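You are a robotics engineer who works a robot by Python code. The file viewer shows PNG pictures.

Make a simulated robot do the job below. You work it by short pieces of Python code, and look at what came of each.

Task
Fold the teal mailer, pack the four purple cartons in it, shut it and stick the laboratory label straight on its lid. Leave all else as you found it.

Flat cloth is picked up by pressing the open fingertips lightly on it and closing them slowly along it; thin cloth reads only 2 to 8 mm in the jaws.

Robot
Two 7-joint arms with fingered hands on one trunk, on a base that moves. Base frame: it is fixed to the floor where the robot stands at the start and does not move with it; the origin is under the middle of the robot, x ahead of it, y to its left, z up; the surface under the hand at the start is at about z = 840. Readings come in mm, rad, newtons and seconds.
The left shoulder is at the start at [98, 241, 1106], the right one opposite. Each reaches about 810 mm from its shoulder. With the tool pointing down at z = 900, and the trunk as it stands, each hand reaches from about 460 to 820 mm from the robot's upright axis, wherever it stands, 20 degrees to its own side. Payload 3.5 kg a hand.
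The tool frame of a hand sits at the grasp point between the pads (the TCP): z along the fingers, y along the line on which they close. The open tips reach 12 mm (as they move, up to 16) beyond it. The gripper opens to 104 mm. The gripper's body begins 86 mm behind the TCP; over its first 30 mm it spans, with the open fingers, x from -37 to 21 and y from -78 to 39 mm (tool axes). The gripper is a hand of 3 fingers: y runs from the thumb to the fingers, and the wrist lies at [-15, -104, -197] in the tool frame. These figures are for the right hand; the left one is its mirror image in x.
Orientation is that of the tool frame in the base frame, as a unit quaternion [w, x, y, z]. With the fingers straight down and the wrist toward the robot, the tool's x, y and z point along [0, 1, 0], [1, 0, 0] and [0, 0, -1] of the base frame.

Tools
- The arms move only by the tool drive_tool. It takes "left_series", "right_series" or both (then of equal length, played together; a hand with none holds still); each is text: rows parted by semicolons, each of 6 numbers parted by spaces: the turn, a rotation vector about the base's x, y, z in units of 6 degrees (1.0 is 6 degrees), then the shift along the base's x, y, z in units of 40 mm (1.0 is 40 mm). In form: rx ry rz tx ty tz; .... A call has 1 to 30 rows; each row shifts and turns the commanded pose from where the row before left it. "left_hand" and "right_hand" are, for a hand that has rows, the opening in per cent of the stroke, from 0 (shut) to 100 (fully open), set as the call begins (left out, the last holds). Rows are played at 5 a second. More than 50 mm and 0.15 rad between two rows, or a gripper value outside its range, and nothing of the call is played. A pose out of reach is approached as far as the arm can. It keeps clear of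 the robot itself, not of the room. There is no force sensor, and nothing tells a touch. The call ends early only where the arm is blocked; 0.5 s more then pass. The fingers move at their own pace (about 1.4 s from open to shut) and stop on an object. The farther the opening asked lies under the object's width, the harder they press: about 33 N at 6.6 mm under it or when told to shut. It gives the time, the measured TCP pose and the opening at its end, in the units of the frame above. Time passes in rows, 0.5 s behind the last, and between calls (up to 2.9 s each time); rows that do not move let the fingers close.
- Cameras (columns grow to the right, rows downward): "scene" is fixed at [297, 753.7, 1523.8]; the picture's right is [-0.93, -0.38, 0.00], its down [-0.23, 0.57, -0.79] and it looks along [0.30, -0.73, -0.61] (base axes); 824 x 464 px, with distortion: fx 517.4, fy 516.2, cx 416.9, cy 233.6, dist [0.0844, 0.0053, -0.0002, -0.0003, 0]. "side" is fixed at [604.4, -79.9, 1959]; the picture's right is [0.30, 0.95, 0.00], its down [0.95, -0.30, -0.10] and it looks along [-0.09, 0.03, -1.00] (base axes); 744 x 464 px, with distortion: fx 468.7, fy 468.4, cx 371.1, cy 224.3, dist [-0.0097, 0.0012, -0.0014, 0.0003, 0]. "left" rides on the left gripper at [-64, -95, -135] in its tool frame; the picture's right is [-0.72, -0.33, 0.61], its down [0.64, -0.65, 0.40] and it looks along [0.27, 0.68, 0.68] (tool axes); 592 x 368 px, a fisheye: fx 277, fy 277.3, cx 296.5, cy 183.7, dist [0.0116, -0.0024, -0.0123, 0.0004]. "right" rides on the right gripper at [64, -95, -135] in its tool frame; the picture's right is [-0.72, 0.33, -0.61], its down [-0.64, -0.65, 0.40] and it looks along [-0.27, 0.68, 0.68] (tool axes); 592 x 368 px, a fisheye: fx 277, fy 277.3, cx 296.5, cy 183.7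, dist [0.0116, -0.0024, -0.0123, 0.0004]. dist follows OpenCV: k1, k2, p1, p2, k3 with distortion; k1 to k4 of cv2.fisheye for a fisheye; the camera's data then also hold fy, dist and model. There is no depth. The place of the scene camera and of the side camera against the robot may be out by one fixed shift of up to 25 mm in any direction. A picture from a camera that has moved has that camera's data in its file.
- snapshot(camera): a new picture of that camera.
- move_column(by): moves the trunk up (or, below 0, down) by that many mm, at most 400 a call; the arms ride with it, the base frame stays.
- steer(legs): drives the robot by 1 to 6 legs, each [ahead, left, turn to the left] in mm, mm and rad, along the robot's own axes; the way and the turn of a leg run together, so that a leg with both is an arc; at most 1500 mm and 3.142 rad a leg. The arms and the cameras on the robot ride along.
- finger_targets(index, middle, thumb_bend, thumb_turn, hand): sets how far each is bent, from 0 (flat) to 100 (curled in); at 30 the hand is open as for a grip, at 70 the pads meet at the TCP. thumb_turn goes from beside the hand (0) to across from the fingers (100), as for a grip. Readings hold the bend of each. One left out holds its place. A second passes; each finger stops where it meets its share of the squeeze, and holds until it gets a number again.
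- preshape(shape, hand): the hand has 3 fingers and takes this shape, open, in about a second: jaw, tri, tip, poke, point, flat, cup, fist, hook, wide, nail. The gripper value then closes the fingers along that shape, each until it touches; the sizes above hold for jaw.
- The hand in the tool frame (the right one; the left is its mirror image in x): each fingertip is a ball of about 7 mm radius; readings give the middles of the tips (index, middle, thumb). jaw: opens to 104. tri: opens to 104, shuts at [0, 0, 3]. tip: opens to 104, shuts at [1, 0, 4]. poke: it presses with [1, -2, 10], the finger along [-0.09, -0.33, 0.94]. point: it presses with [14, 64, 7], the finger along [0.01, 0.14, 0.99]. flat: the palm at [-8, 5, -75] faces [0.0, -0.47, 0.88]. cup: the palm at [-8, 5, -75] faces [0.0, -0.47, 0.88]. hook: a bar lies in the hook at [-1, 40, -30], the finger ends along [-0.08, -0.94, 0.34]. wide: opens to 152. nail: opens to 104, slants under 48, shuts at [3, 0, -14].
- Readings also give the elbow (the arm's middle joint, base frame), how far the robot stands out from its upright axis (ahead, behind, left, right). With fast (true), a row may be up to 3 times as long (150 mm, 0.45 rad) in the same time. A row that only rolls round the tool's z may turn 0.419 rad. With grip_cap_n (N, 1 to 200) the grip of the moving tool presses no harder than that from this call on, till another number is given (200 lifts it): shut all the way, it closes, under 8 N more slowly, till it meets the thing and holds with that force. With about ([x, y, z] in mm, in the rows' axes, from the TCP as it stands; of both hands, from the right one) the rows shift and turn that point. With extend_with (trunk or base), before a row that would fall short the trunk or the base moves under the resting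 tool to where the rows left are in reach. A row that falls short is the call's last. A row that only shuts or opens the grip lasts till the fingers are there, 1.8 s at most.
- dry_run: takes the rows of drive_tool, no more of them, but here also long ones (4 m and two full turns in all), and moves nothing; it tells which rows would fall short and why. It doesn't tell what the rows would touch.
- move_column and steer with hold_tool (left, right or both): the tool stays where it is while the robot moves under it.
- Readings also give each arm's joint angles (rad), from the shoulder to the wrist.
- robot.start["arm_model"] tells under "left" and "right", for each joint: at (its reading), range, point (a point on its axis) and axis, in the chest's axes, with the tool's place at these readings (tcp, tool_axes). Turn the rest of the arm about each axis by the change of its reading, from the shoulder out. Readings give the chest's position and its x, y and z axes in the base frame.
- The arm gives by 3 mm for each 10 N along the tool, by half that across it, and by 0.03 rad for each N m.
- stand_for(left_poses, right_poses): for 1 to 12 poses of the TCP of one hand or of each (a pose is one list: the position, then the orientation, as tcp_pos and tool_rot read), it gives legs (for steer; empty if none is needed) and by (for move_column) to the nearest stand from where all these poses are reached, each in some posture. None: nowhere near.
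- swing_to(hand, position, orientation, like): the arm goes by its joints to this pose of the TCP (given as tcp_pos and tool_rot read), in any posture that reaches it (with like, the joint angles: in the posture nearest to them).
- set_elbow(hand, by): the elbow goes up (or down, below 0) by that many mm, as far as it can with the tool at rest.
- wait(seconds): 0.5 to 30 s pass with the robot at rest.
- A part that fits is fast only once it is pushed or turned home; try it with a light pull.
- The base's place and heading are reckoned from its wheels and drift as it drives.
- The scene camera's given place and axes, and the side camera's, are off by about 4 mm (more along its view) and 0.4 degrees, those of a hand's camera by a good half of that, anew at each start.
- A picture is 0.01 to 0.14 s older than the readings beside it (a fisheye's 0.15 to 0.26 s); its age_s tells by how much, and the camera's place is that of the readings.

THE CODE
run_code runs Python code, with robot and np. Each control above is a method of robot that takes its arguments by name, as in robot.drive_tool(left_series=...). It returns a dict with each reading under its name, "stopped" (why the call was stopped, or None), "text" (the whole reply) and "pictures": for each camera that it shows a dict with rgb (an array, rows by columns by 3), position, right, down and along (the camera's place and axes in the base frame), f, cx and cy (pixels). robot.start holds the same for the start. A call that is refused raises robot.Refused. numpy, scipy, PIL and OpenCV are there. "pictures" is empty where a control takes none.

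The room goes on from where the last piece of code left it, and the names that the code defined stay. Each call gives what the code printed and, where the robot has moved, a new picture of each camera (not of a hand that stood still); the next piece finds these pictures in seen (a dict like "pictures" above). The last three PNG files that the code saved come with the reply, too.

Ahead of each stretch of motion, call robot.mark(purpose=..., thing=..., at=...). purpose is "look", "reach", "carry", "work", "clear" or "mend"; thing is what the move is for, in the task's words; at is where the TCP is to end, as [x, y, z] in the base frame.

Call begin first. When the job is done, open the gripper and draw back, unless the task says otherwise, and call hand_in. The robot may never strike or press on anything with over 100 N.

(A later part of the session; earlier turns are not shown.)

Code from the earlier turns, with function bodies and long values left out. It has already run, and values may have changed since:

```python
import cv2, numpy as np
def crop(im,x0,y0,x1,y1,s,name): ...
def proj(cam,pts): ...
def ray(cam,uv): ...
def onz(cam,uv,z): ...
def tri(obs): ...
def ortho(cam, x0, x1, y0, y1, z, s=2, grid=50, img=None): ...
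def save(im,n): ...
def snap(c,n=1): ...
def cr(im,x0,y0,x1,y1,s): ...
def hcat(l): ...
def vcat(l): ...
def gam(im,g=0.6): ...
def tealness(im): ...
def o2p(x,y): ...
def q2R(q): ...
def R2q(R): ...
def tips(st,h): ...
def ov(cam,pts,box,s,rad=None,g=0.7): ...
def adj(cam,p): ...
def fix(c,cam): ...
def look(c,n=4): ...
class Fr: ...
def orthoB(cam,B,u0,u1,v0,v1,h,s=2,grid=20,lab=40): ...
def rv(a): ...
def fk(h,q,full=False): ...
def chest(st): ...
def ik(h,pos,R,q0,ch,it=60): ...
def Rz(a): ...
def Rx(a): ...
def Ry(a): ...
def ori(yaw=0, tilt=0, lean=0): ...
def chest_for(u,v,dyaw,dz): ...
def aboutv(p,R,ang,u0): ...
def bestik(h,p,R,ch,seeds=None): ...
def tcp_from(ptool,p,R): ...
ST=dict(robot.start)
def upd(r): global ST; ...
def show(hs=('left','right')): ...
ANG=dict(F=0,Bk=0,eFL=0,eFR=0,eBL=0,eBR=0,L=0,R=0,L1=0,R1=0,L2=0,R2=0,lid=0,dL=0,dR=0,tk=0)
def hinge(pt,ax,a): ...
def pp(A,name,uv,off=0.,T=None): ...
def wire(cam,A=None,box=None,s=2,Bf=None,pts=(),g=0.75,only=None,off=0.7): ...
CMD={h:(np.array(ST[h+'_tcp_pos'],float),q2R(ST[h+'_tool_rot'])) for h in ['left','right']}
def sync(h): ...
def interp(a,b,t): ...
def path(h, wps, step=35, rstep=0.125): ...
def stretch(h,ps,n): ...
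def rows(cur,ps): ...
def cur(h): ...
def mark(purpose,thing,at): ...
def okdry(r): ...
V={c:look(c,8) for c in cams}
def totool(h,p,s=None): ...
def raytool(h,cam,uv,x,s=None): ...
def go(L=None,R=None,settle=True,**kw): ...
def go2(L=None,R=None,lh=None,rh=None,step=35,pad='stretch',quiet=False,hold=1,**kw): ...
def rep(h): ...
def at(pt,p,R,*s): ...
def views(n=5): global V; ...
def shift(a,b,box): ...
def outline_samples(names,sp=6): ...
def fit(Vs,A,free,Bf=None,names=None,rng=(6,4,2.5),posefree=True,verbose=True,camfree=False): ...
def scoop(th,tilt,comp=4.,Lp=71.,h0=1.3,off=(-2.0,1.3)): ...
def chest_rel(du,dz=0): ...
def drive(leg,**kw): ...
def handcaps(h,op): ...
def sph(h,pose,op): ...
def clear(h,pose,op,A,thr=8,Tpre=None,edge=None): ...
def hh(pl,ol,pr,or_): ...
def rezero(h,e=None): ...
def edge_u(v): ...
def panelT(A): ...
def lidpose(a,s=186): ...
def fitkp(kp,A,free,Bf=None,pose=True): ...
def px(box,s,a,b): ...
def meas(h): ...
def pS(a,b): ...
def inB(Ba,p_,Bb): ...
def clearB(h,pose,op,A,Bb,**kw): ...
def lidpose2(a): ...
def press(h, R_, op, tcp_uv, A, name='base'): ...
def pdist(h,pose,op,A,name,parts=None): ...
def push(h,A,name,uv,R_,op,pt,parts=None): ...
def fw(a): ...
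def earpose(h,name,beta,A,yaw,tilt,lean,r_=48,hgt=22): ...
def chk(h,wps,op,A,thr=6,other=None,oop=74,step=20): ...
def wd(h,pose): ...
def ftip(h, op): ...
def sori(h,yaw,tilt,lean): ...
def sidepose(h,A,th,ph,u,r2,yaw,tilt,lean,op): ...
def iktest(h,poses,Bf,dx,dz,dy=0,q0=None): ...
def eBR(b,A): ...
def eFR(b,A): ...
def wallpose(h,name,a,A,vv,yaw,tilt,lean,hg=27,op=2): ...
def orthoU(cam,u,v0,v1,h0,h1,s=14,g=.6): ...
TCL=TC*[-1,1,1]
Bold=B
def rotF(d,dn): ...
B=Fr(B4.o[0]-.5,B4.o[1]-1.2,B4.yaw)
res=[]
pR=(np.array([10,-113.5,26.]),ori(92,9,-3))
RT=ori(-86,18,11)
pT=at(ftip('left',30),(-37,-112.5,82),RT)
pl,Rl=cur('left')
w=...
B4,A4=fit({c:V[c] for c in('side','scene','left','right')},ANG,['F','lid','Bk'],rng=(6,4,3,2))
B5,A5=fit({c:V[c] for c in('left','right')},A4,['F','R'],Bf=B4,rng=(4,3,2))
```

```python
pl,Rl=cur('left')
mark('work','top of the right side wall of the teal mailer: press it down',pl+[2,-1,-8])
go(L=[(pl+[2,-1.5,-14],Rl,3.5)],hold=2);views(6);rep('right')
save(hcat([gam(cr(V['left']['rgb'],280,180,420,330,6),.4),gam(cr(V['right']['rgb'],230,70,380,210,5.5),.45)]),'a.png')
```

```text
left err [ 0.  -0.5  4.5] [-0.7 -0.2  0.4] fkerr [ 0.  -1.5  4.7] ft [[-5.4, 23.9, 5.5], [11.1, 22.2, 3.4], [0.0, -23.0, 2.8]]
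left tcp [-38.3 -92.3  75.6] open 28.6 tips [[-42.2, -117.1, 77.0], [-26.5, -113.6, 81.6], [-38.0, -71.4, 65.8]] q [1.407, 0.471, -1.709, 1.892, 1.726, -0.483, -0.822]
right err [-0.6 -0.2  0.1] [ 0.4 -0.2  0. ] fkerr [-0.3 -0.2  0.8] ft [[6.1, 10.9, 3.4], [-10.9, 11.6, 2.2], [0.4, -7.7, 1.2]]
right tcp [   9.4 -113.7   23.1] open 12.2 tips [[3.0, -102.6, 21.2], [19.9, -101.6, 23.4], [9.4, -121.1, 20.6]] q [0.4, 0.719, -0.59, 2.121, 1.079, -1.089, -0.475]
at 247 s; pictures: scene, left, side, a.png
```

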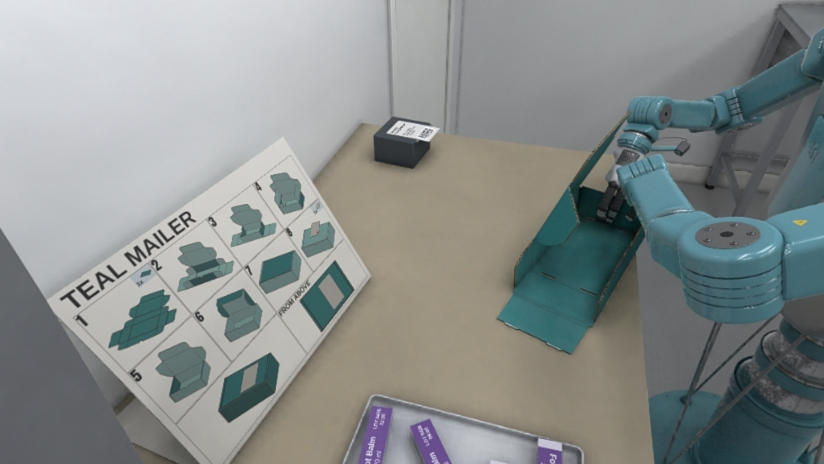

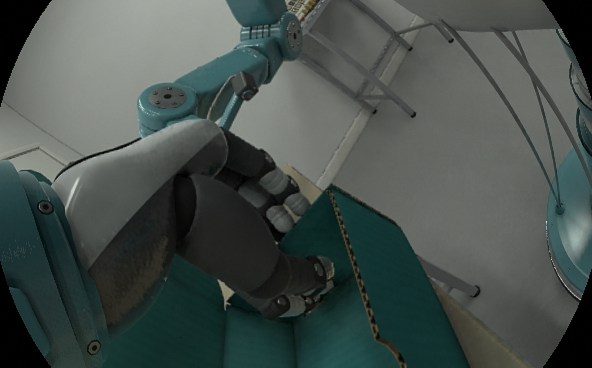

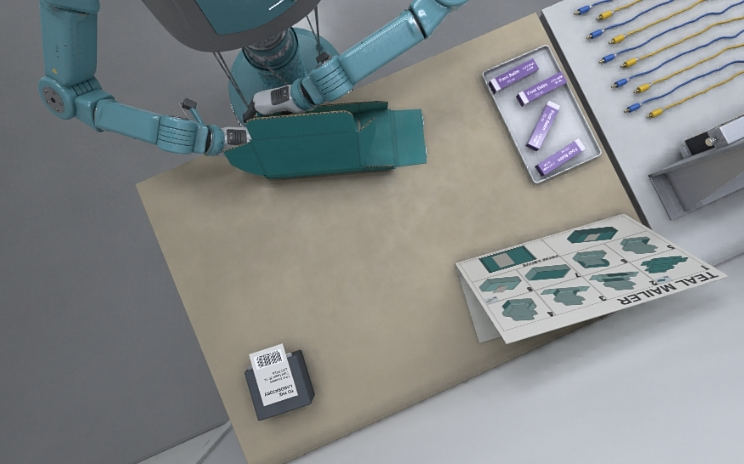

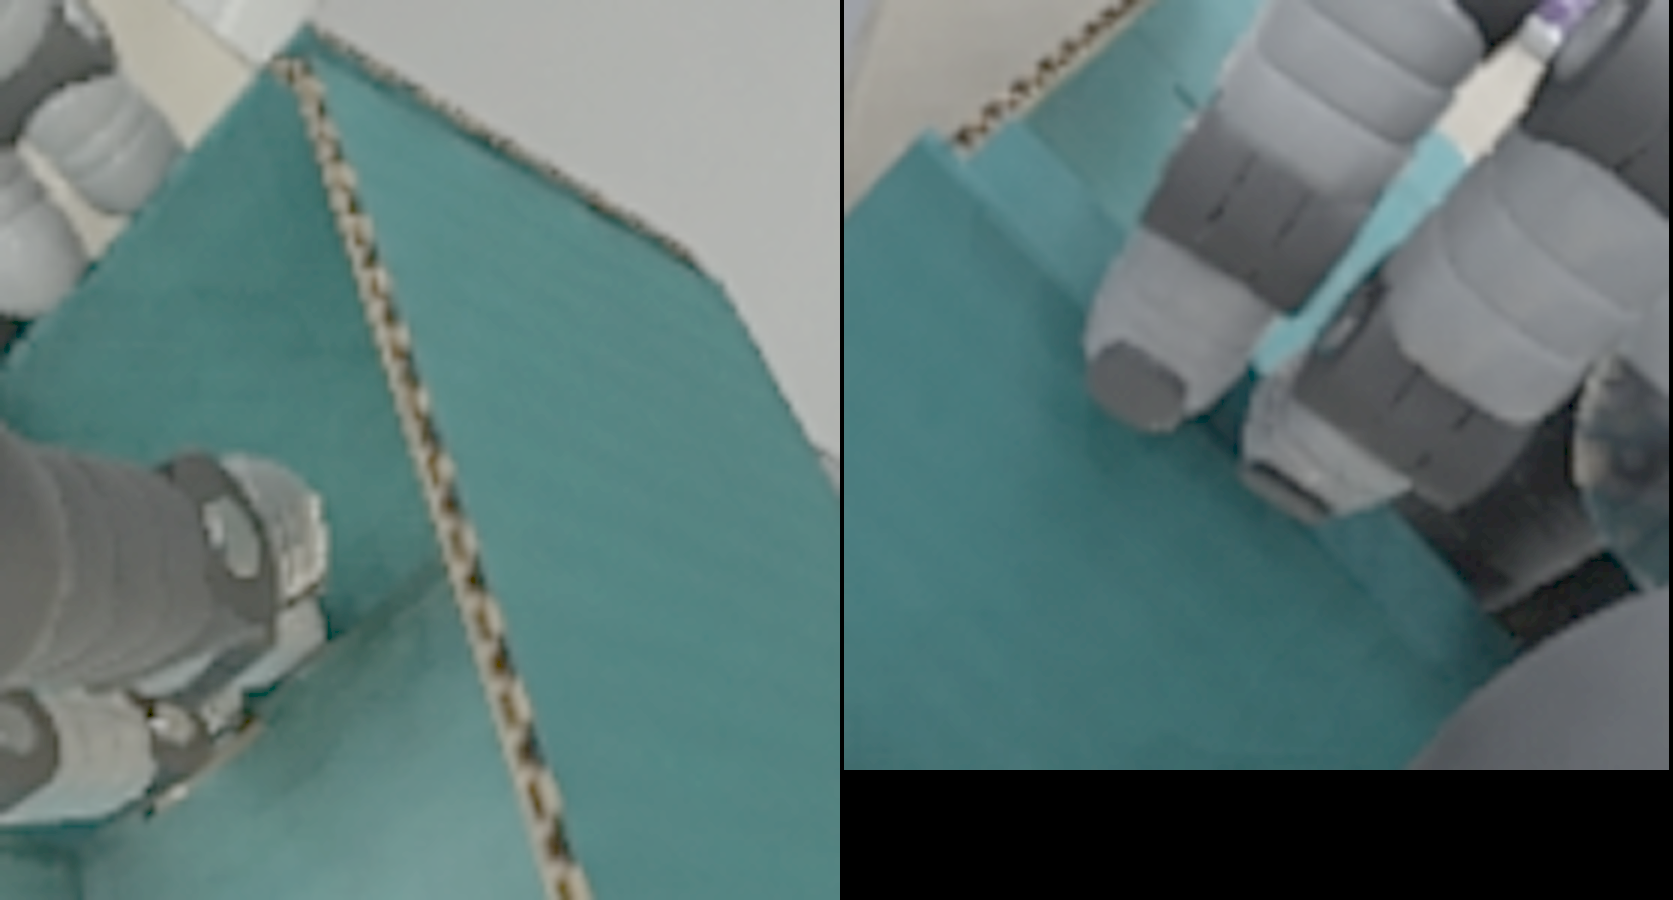

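```python
pl,Rl=cur('left')
go(L=[(pl+[0,2,11],Rl,12),(pl+[1,7.5,10],Rl,8),(pl+[1,7.5,-4],Rl,3.5)],hold=2);views(6);rep('right')
save(hcat([gam(cr(V['left']['rgb'],280,180,420,330,6),.4),gam(cr(V['right']['rgb'],230,70,380,210,5.5),.45)]),'a.png')
```

```text
left err [-0.2 -2.9  9.1] [-1.1 -0.1  0.4] fkerr [-0.5 -2.5 10. ] ft [[-6.8, 23.2, 3.7], [11.2, 24.6, 5.6], [0.0, -23.0, 2.8]]
left tcp [-37.5 -87.2  76.2] open 29.3 tips [[-43.1, -110.9, 78.9], [-25.0, -111.4, 81.1], [-37.2, -66.3, 66.2]] q [1.388, 0.489, -1.684, 1.887, 1.758, -0.503, -0.869]
right err [-1.6  1.6  1.6] [ 0.3 -0.1 -0.1] fkerr [-1.8  1.4  0.9] ft [[4.7, 11.6, 2.4], [-10.9, 11.6, 2.2], [0.2, -8.1, 2.2]]
right tcp [   8.4 -111.9   24.6] open 11.4 tips [[3.4, -100.2, 23.8], [18.9, -99.8, 24.9], [8.7, -119.6, 21.1]] q [0.4, 0.717, -0.592, 2.121, 1.077, -1.089, -0.473]
at 249 s; pictures: scene, left, side, a.png
```

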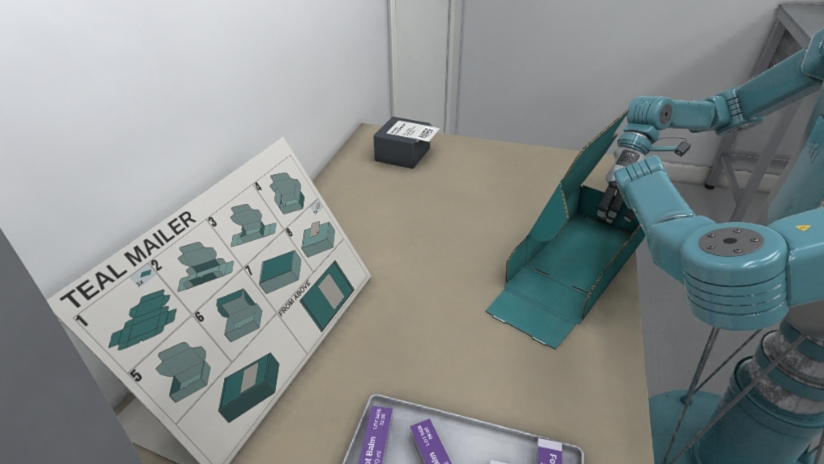

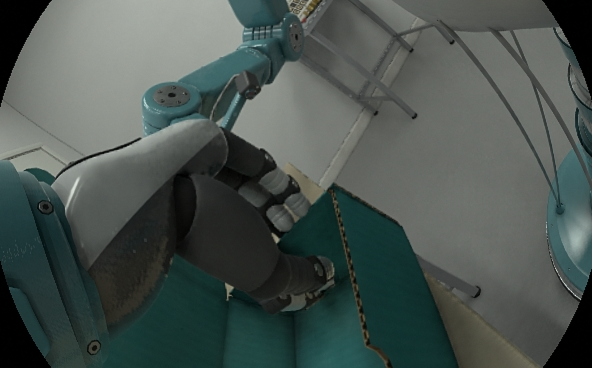

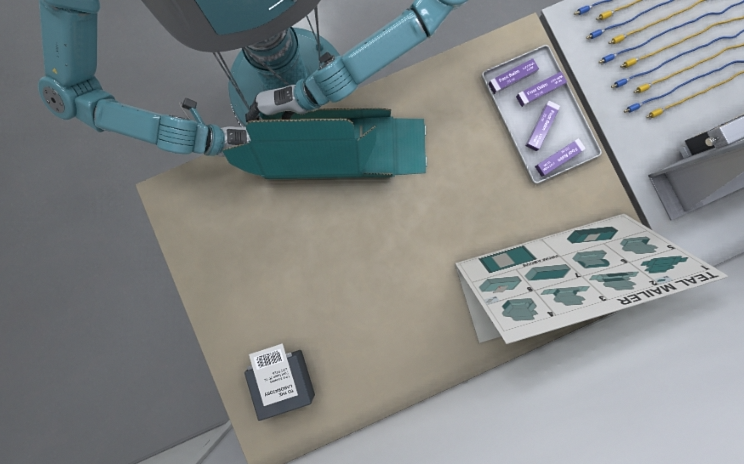

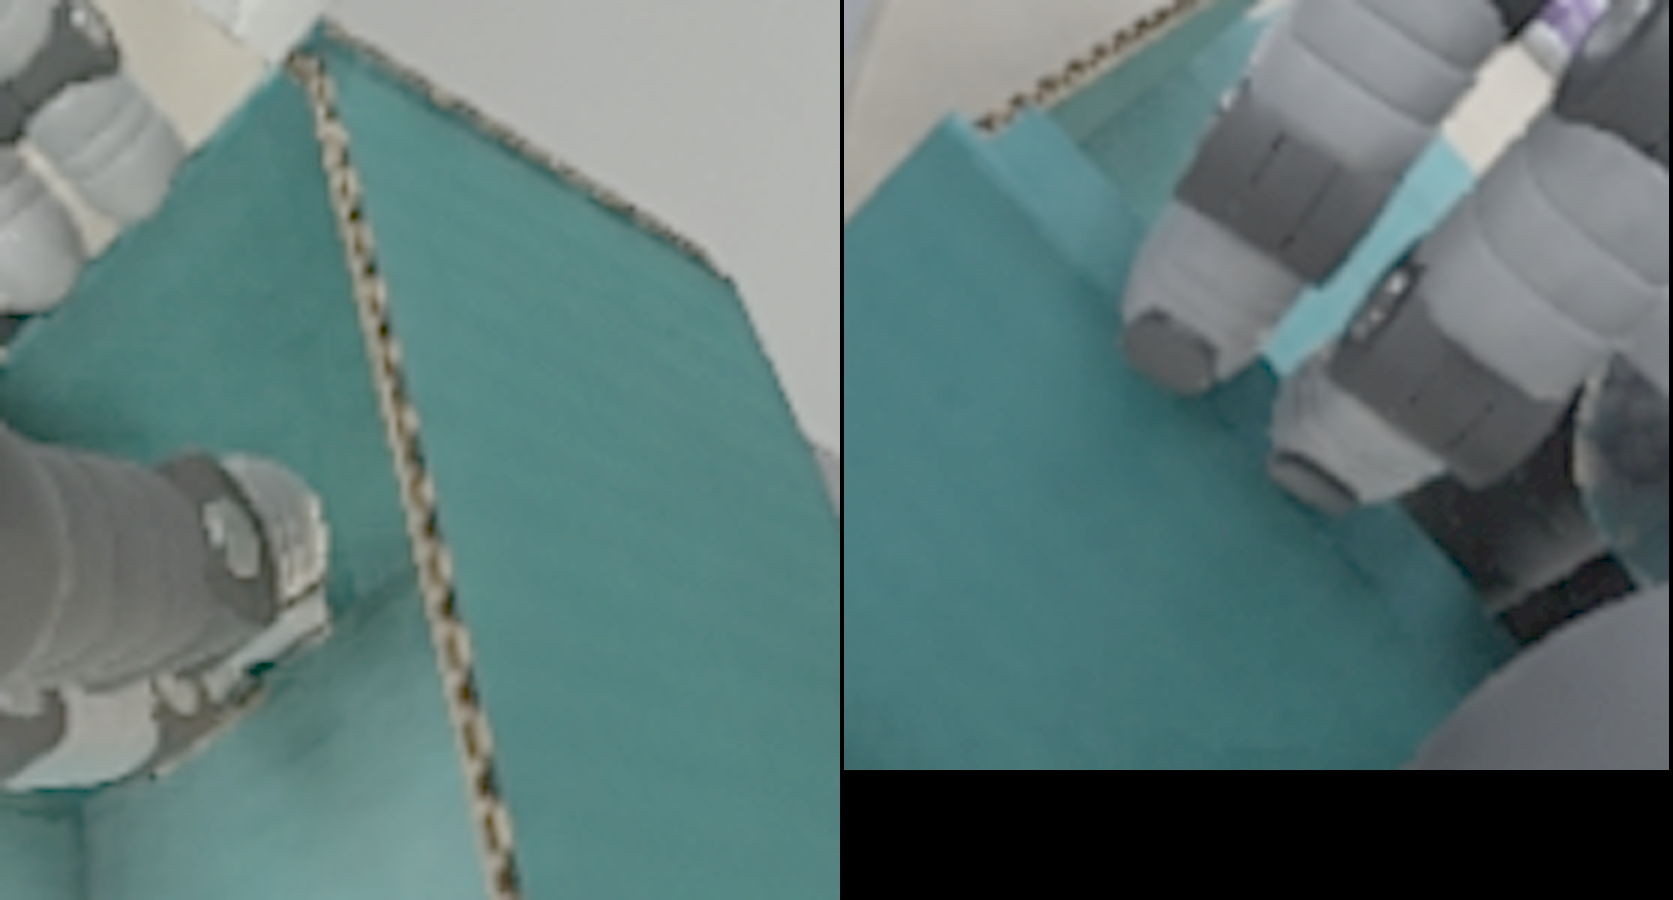

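```python
B4,A4=fit({c:V[c] for c in('side','scene','left','right')},ANG,['F','lid','Bk'],Bf=Fr(*B.w([8,3,0])[:2],B.yaw-1.5),rng=(6,4,3,2))
B=Fr(B4.o[0]-.5,B4.o[1]-1.8,B4.yaw);ANG.update(A4);show()
RZ=ori(-68,46,0);PB=[]
for a,l in[(ANG['Bk'],ANG['lid']),(87,26),(90.5,27)]:
    A_=dict(ANG);A_.update(Bk=a,lid=l)
    p,c_=push('left',A_,'lid',(143.5+42,90),RZ,2,TCL,['i','m','t']);PB.append(p);print(a,l,p[0].round(),c_,clear('left',p,2,A_,10),wd('left',p))
pr,Rr=cur('right');pR=(np.array([pr[0],pr[1],12.5]),ori(92,0,-11));print(pr,clear('right',pR,10,A_,14),wd('right',pR))
save(hcat([wire(V['scene'],ANG,(470,80,700,380),2),wire(V['side'],ANG,(200,60,450,210),4)]),'a.png')
```

```text
shift [8.3 4.6] dyaw -1.79 {'F': 91.3, 'lid': 25.3, 'Bk': 83.1} {'side': (238, [0.5, 0.0, -0.0]), 'scene': (267, [-0.6, 0.0, -0.1]), 'left': (68, [-1.7, -5.0, -1.8]), 'right': (87, [2.2, -1.3, 0.6])} rms 0.94
left tcp [-43.  -91.3  76.2] open 29.3 tips [[-47.8, -115.2, 78.9], [-29.7, -115.1, 81.1], [-43.3, -70.4, 66.2]] q [1.388, 0.489, -1.684, 1.887, 1.758, -0.503, -0.869]
right tcp [   3.7 -114.6   24.6] open 11.4 tips [[-1.7, -103.1, 23.8], [13.9, -102.1, 24.9], [4.2, -122.2, 21.1]] q [0.4, 0.717, -0.592, 2.121, 1.077, -1.089, -0.473]
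83.10981789805508 25.27240943351761 [ 83.  94. 119.] ('t', array([186., 109.])) {'lid': ('t', 0.0, 'out'), 'dL': ('t', 0.0, 'out')} 537
87 26 [ 74.  94. 120.] ('t', array([187., 109.])) {'lid': ('t', 0.0, 'out'), 'dL': ('t', 0.0, 'out')} 529
90.5 27 [ 66.  94. 120.] ('t', array([188., 109.])) {'lid': ('t', 0.0, 'out'), 'dL': ('t', 0.0, 'out')} 523
[   5.34733808 -116.09962013   23.        ] {'base': ('i', -1.4, 'in'), 'eBR': ('m', 3.8, 'in'), 'eFR': ('i', 3.9, 'in'), 'R': ('t', 1.3, 'out'), 'R1': ('palm', 9.3, 'out'), 'R2': ('i', -2.2, 'out'), 'dR': ('wr', -4.2, 'in'), 'table': ('i', 0.9)} 317
at 249 s; pictures: a.png
```

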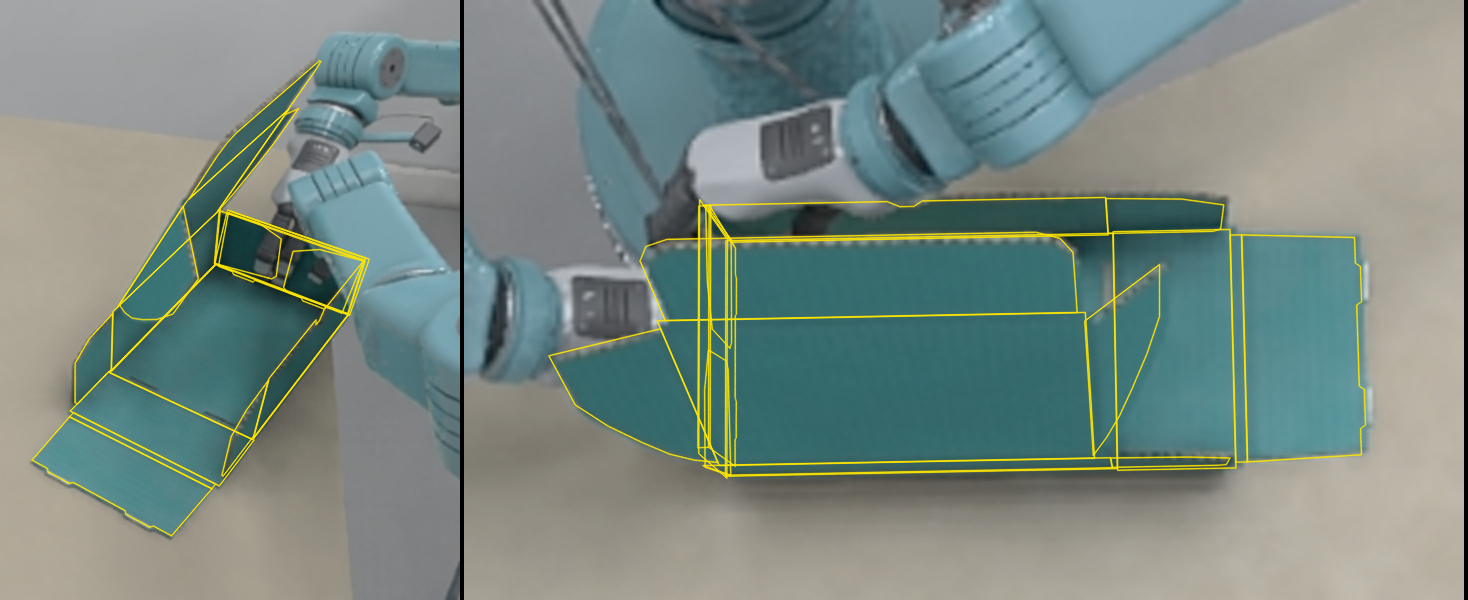

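```python
pl,Rl=cur('left');pm,Rm=meas('right')
RZ=ori(-72,46,0);PB=[]
for a,l in[(83.5,25),(87,26),(91,27)]:
    A_=dict(ANG);A_.update(Bk=a,lid=l)
    p,c_=push('left',A_,'lid',(143.5+42,84),RZ,2,TCL,['i','m','t']);PB.append(p);print(p[0].round(),c_,wd('left',p))
w0=[(pl+[0,0,16],Rl,8),(np.array([-50,-55,105.]),ori(-84,24,12))]
w1=[(np.array([-58,60,122.]),ori(-78,38,12)),(np.array([-45,175,124.]),ori(-74,45,6)),(np.array([25,200,120.]),RZ),(np.array([88,165,118.]),RZ),(np.array([96,105,119.]),RZ,30),(PB[0][0]+[5,0,0],RZ,15)]
chk('left',w0+w1,lambda t:max(2,30-t*150),ANG,12)
pR=(np.array([pm[0],pm[1],pm[2]-11]),ori(93,5,-14))
r=go(L=w0+w1+PB[1:],dry=True)
if 'short' not in r['text']:
    mark('mend','back wall of the teal mailer: push it upright',PB[2][0])
    go(L=w0,hold=0,quiet=True)
    go(L=w1,R=[pR],lh=2,hold=0,quiet=True)
    go(L=[p+(5,) for p in PB[1:]]);rep('right');views(5)
    A_=dict(ANG);A_.update(Bk=89,lid=26)
    B4,A4=fit({c:V[c] for c in('side','scene','left','right')},A_,['F','lid','Bk'],rng=(6,4,3,2))
    save(vcat([hcat([wire(V['scene'],A4,(470,80,700,380),2,Bf=B4),wire(V['side'],A4,(200,60,450,210),4,Bf=B4)]),hcat([wire(V['right'],A4,None,1.4,Bf=B4),wire(V['left'],A4,None,1.4,Bf=B4)])]),'a.png')
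```

```text
[ 82.  88. 119.] ('t', array([186., 104.])) 548
[ 74.  88. 120.] ('t', array([186., 104.])) 541
[ 65.  88. 120.] ('t', array([187., 104.])) 533
chk 30 {'eFR': (('i', 1.7, 'in'), [-43.0, -88.0, 75.0]), 'R': (('i', 0.2, 'in'), [-43.0, -88.0, 75.0]), 'R1': (('i', -4.8, 'out'), [-43.0, -88.0, 75.0]), 'R2': (('i', -3.9, 'in'), [-43.0, -88.0, 75.0]), 'lid': (('t', 3.9, 'out'), [87.0, 88.0, 119.0]), 'dL': (('t', 4.0, 'out'), [87.0, 88.0, 119.0])}
dry 25 rows: every row is in reach
left fingertips at the last pose, as now bent (base frame): [[376.0, -84.0, 971.0], [394.0, -85.0, 971.0], [381.0, -51.0, 939.0]]
['left hand out of reach, approached as far as the arm can: row 14 (row 14: the arm is stretched; short by 6.0 mm and 0.0 rad)']
left err [-6.7 79.3 -2.6] [0.  0.3 0.4] fkerr [-5.4 80.2 -1.3] ft [[-6.4, 8.2, 3.9], [11.6, 8.0, 4.3], [1.5, -8.8, 3.1]]
left tcp [ 58.4 167.4 117.1] open 2.4 tips [[55.1, 157.3, 120.3], [72.2, 162.9, 119.8], [58.6, 171.6, 108.6]] q [1.154, 0.45, -0.939, 0.693, 2.438, -1.506, -1.71]
right err [0.3 0.9 7.4] [0.9 2.6 0.2] fkerr [-0.4  0.4  7.7] ft [[5.9, 10.9, 2.4], [-10.9, 9.6, 1.0], [0.3, -9.4, 2.7]]
right tcp [   4.  -113.7   21. ] open 11.1 tips [[-2.1, -102.9, 18.6], [14.2, -103.5, 23.2], [4.9, -122.7, 17.3]] q [0.374, 0.703, -0.634, 2.213, 0.838, -1.112, -0.4]
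shift [1.1 0.2] dyaw -0.16 {'F': 90.9, 'lid': 36.1, 'Bk': 79.4} {'side': (224, [0.5, -0.0, -0.0]), 'scene': (125, [-0.1, 0.1, -0.3]), 'left': (98, [-3.4, -1.5, -5.8]), 'right': (218, [-1.1, -1.1, 3.1])} rms 1.01
at 256 s; pictures: scene, right, left, side, a.png
```

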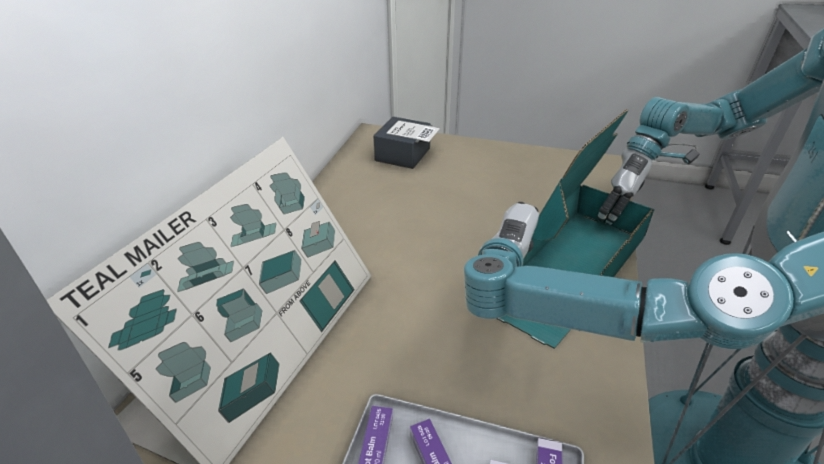

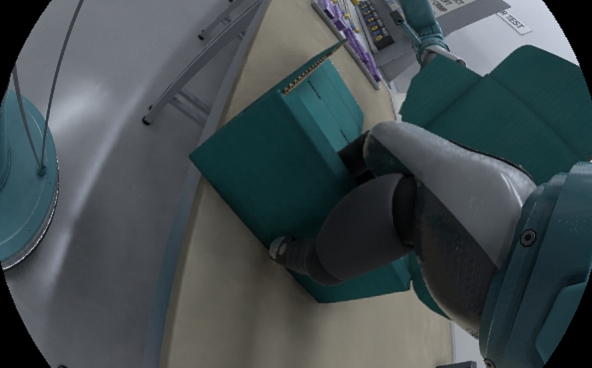

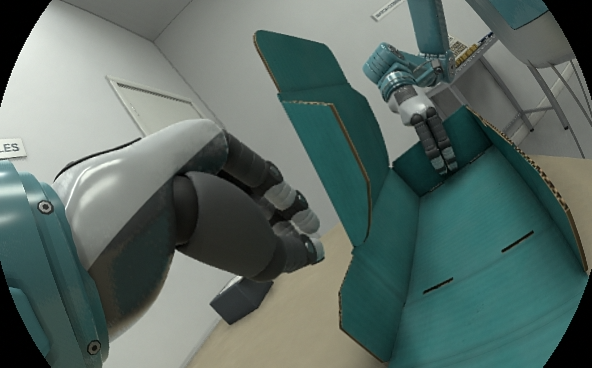

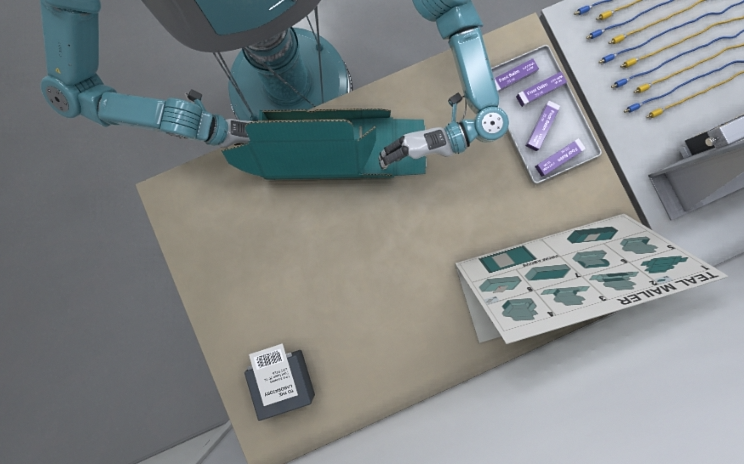

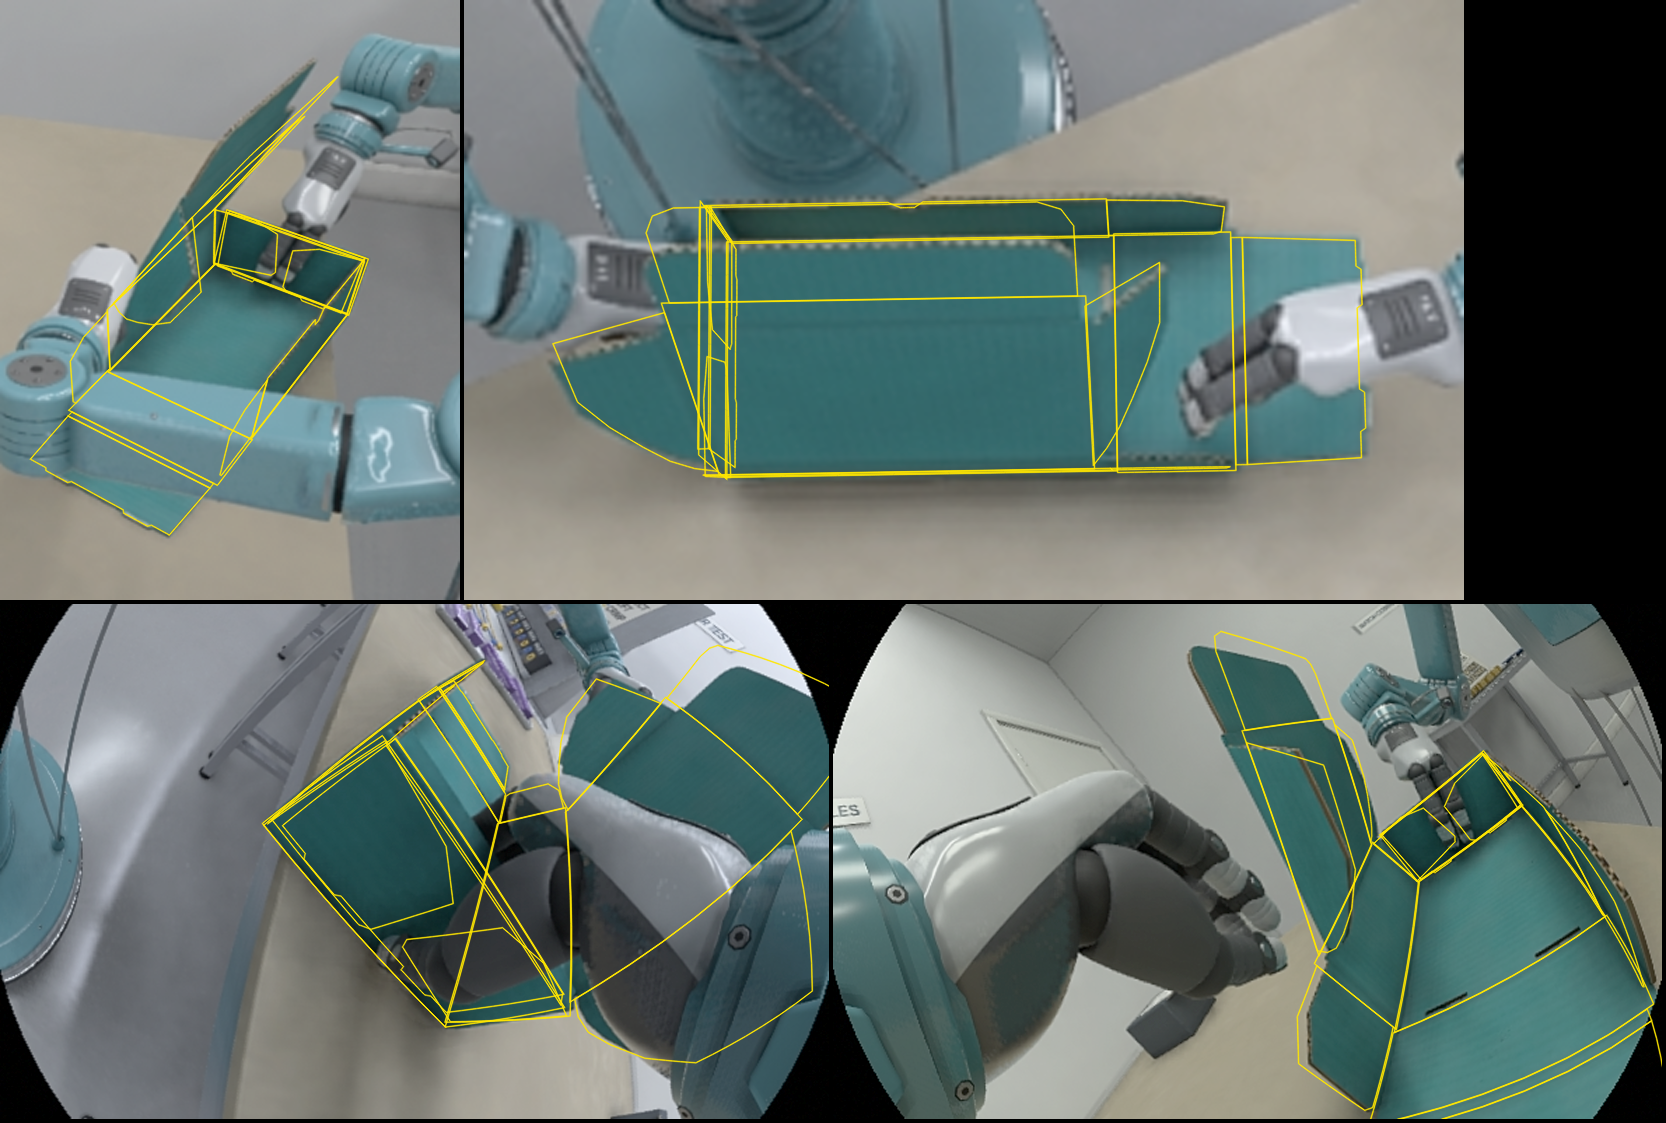

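```python
sync('left')
a_=(B.w([5.3,-116.1,23]),None);t=14/17
Rprev=B.R.T@(Bold.R if False else B.R)@meas('right')[1]
CMD['right']=(B.w([4.0,-114.9,15.3]),q2R(ST['right_tool_rot']))
_go2=go2
def go2(L=None,R=None,**kw):
    r=_go2(L,R,**kw)
    if 'out of reach' in r['text'] or 'fell short' in r['text']:
        for h,x in(('left',L),('right',R)):
            if x is not None: sync(h)
        raise RuntimeError('fell short; synced')
    return r
views(8)
save(gam(cr(V['left']['rgb'],320,90,592,368,4.5),.6),'a.png')
A_=dict(ANG);A_.update(Bk=85,lid=23.5)
save(wire(V['left'],A_,(320,90,592,368),4.5,g=.6),'b.png')
```

```text
at 256 s; pictures: a.png, b.png
```

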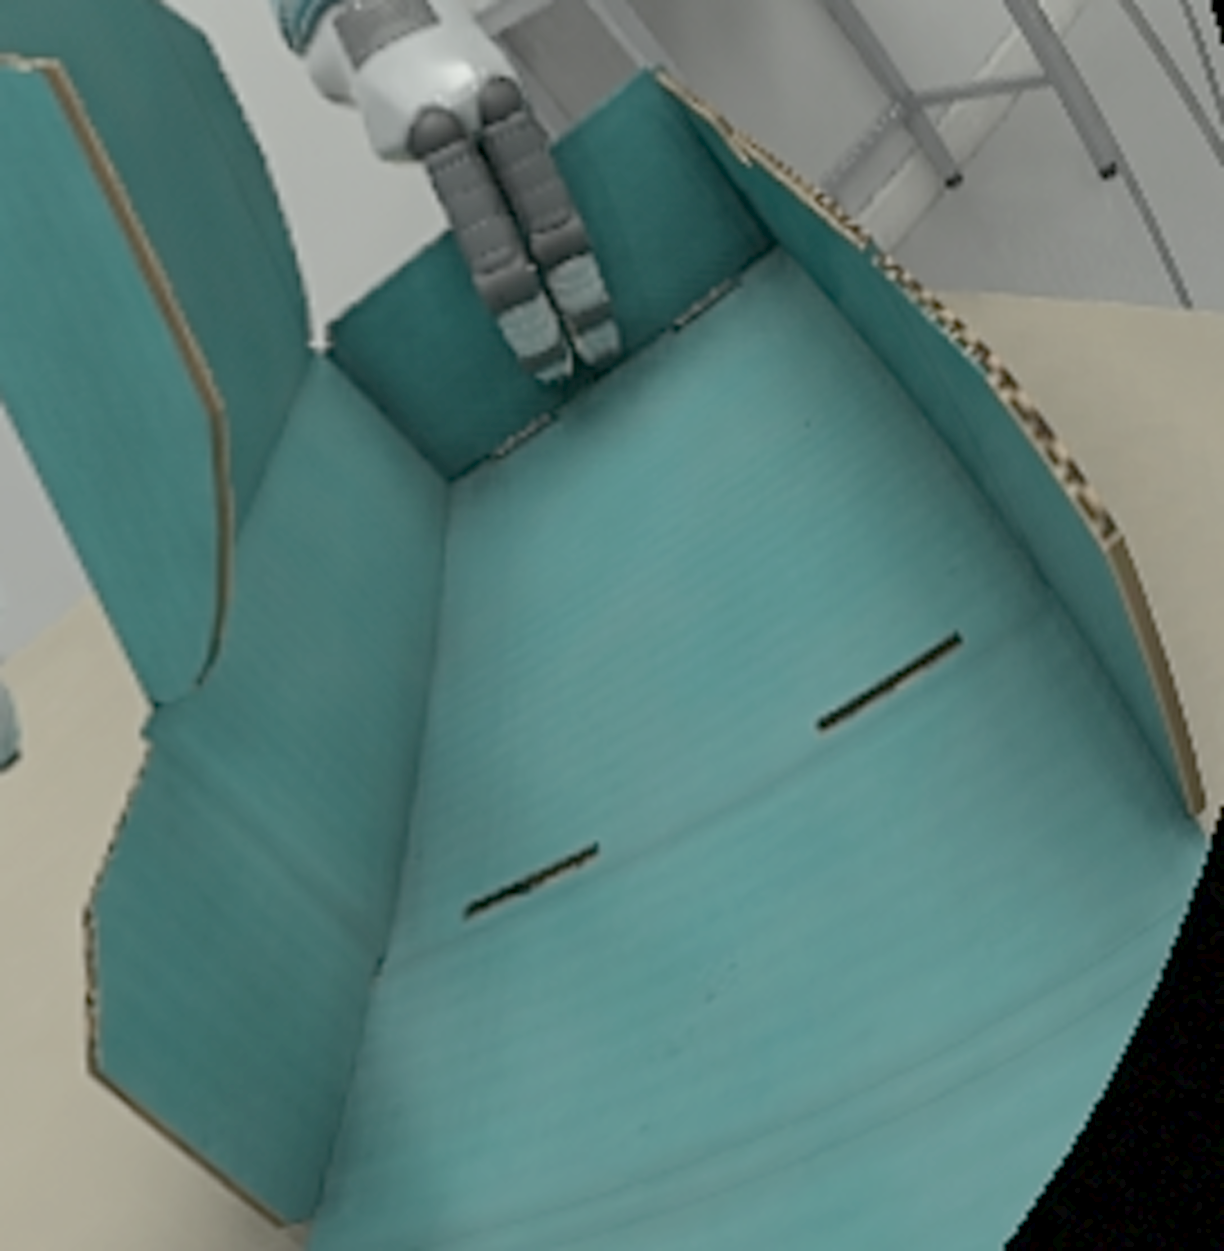

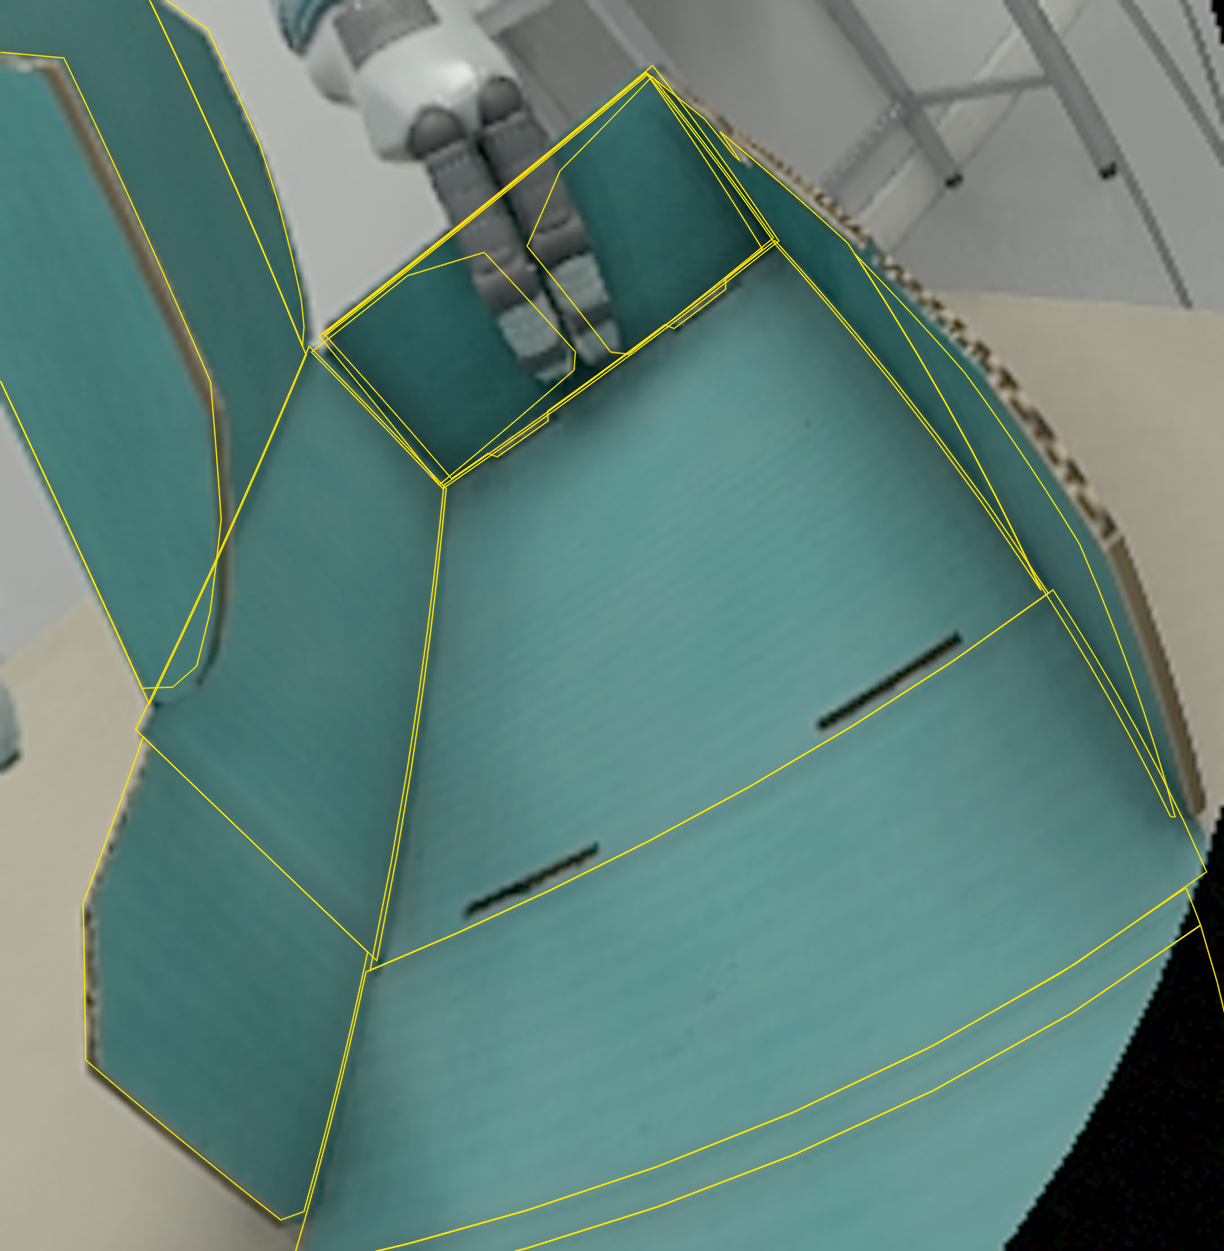

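```python
views(16);VT0=V
save(gam(cr(V['left']['rgb'],412,135,502,205,14),.6),'a.png');print(B.l(V['left']['position']))
ANG.update(Bk=85,lid=23.5,F=89.5)
RZ=ori(-68,46,0);PB=[]
for a,l in[(85,23.5),(88,25),(91,26)]:
    A_=dict(ANG);A_.update(Bk=a,lid=l)
    p,c_=push('left',A_,'lid',(143.5+42,86),RZ,2,TCL,['i','m','t']);PB.append(p);print(p[0].round(),c_,wd('left',p))
w1=[(np.array([80,140,119.]),RZ,25),(PB[0][0]+[6,4,0],RZ,22)]
chk('left',w1,2,ANG,12);print([wd('left',p) for p in w1])
r=go(L=w1+PB[1:],dry=True)
```

```text
[-51.83539121 298.20887383 141.77938593]
[ 81.  90. 120.] ('t', array([186., 105.])) 533
[ 74.  90. 120.] ('t', array([187., 105.])) 526
[ 67.  90. 120.] ('t', array([188., 105.])) 520
chk 5 {'lid': (('t', 6.2, 'out'), [87.0, 94.0, 120.0]), 'dL': (('t', 6.3, 'out'), [87.0, 94.0, 120.0])}
[554, 540]
dry 7 rows: every row is in reach
left fingertips at the last pose, as now bent (base frame): [[381.0, -73.0, 963.0], [398.0, -72.0, 963.0], [387.0, -60.0, 952.0]]
at 256 s; pictures: scene, side, a.png
```

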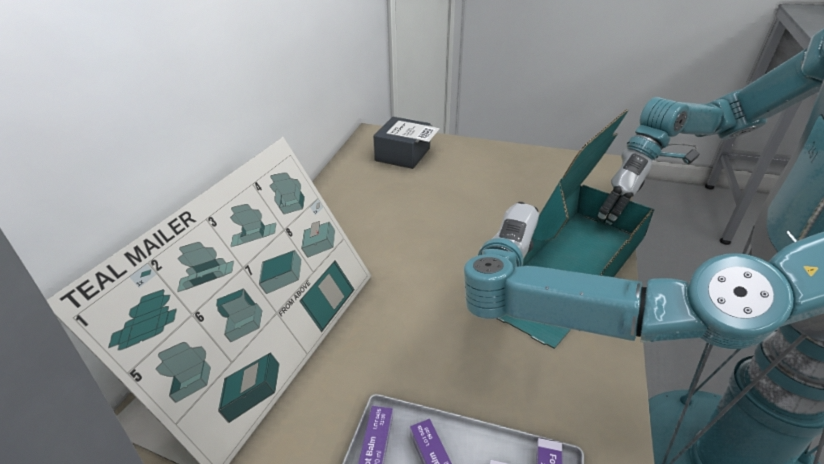

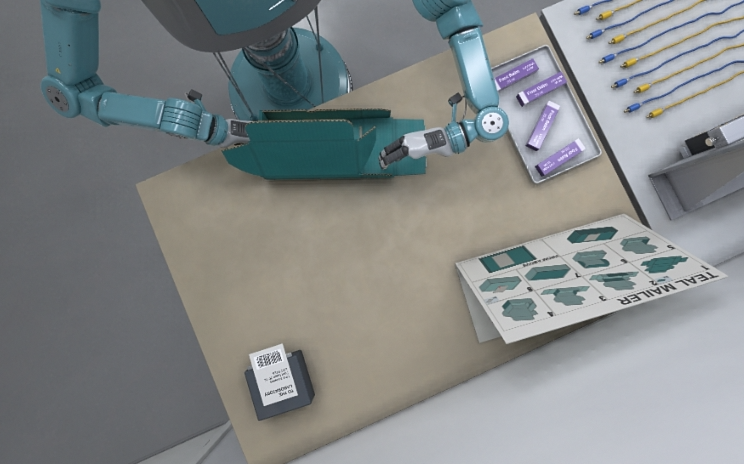

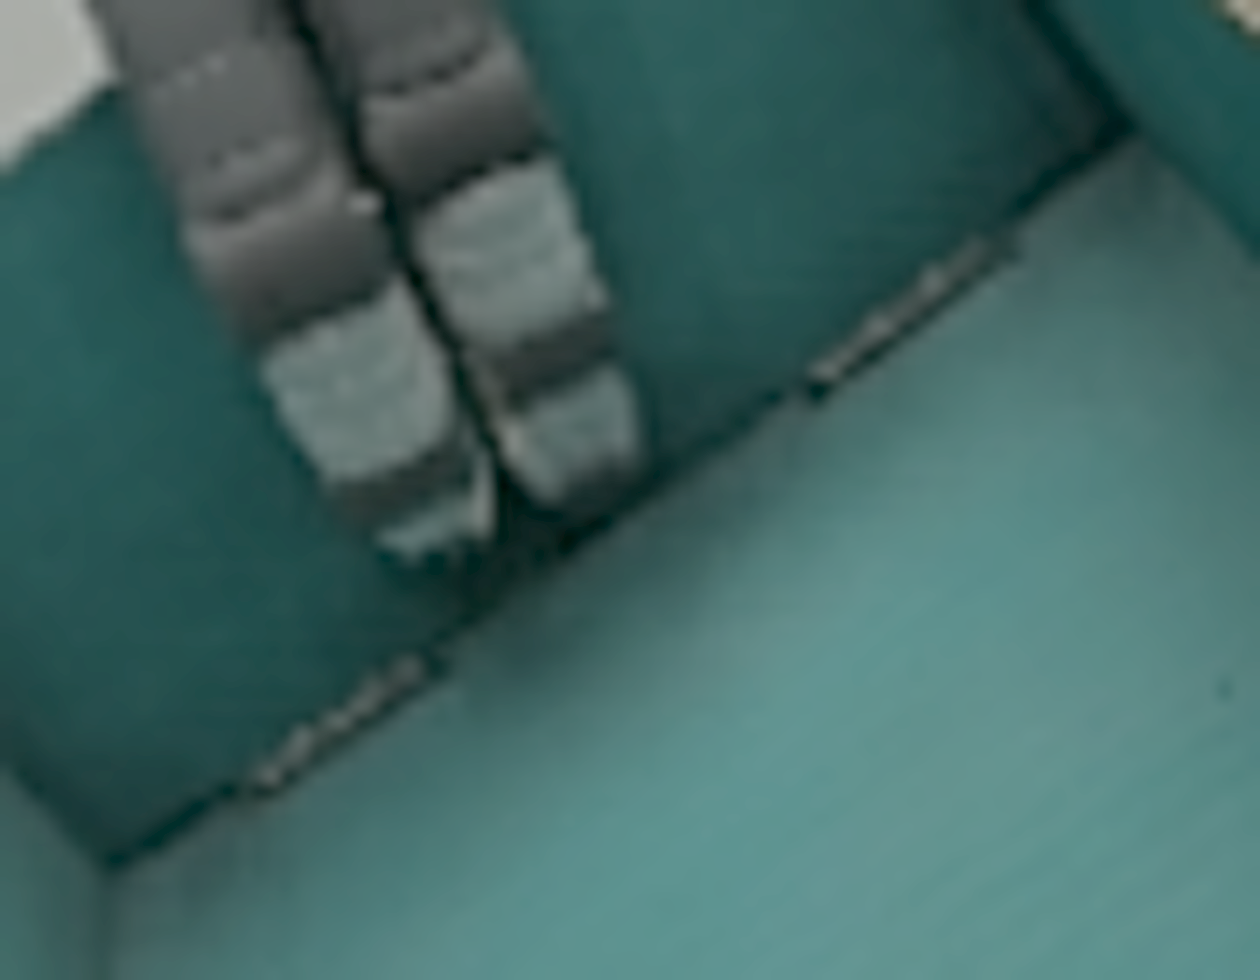

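```python
go(L=w1+[p+(5,) for p in PB[1:]],hold=2);rep('right');views(8)
A_=dict(ANG);A_.update(Bk=90,lid=25)
save(hcat([wire(V['left'],A_,(260,60,592,368),2.6,g=.6),wire(V['side'],A_,(220,80,450,200),3.5)]),'b.png')
```

```text
left err [0.9 1.9 2. ] [-0.2 -0.  -0.3] fkerr [1.5 2.  2.2] ft [[-6.4, 8.2, 3.9], [11.6, 8.0, 4.3], [0.1, -9.0, 3.1]]
left tcp [ 67.6  91.8 122.3] open 3.0 tips [[64.8, 81.5, 125.5], [81.6, 88.1, 125.1], [66.2, 95.5, 113.7]] q [1.014, 0.489, -0.906, 1.114, 2.368, -1.164, -1.545]
right err [-0.7  1.4  5.5] [-0.  -0.   0.1] fkerr [-1.1  0.7  6.3] ft [[5.9, 10.9, 2.4], [-10.9, 9.6, 1.0], [0.3, -9.4, 2.7]]
right tcp [   3.3 -113.5   20.8] open 11.6 tips [[-2.8, -102.8, 18.4], [13.5, -103.3, 23.0], [4.2, -122.6, 17.1]] q [0.374, 0.703, -0.634, 2.215, 0.838, -1.114, -0.4]
at 258 s; pictures: scene, left, side, b.png
```

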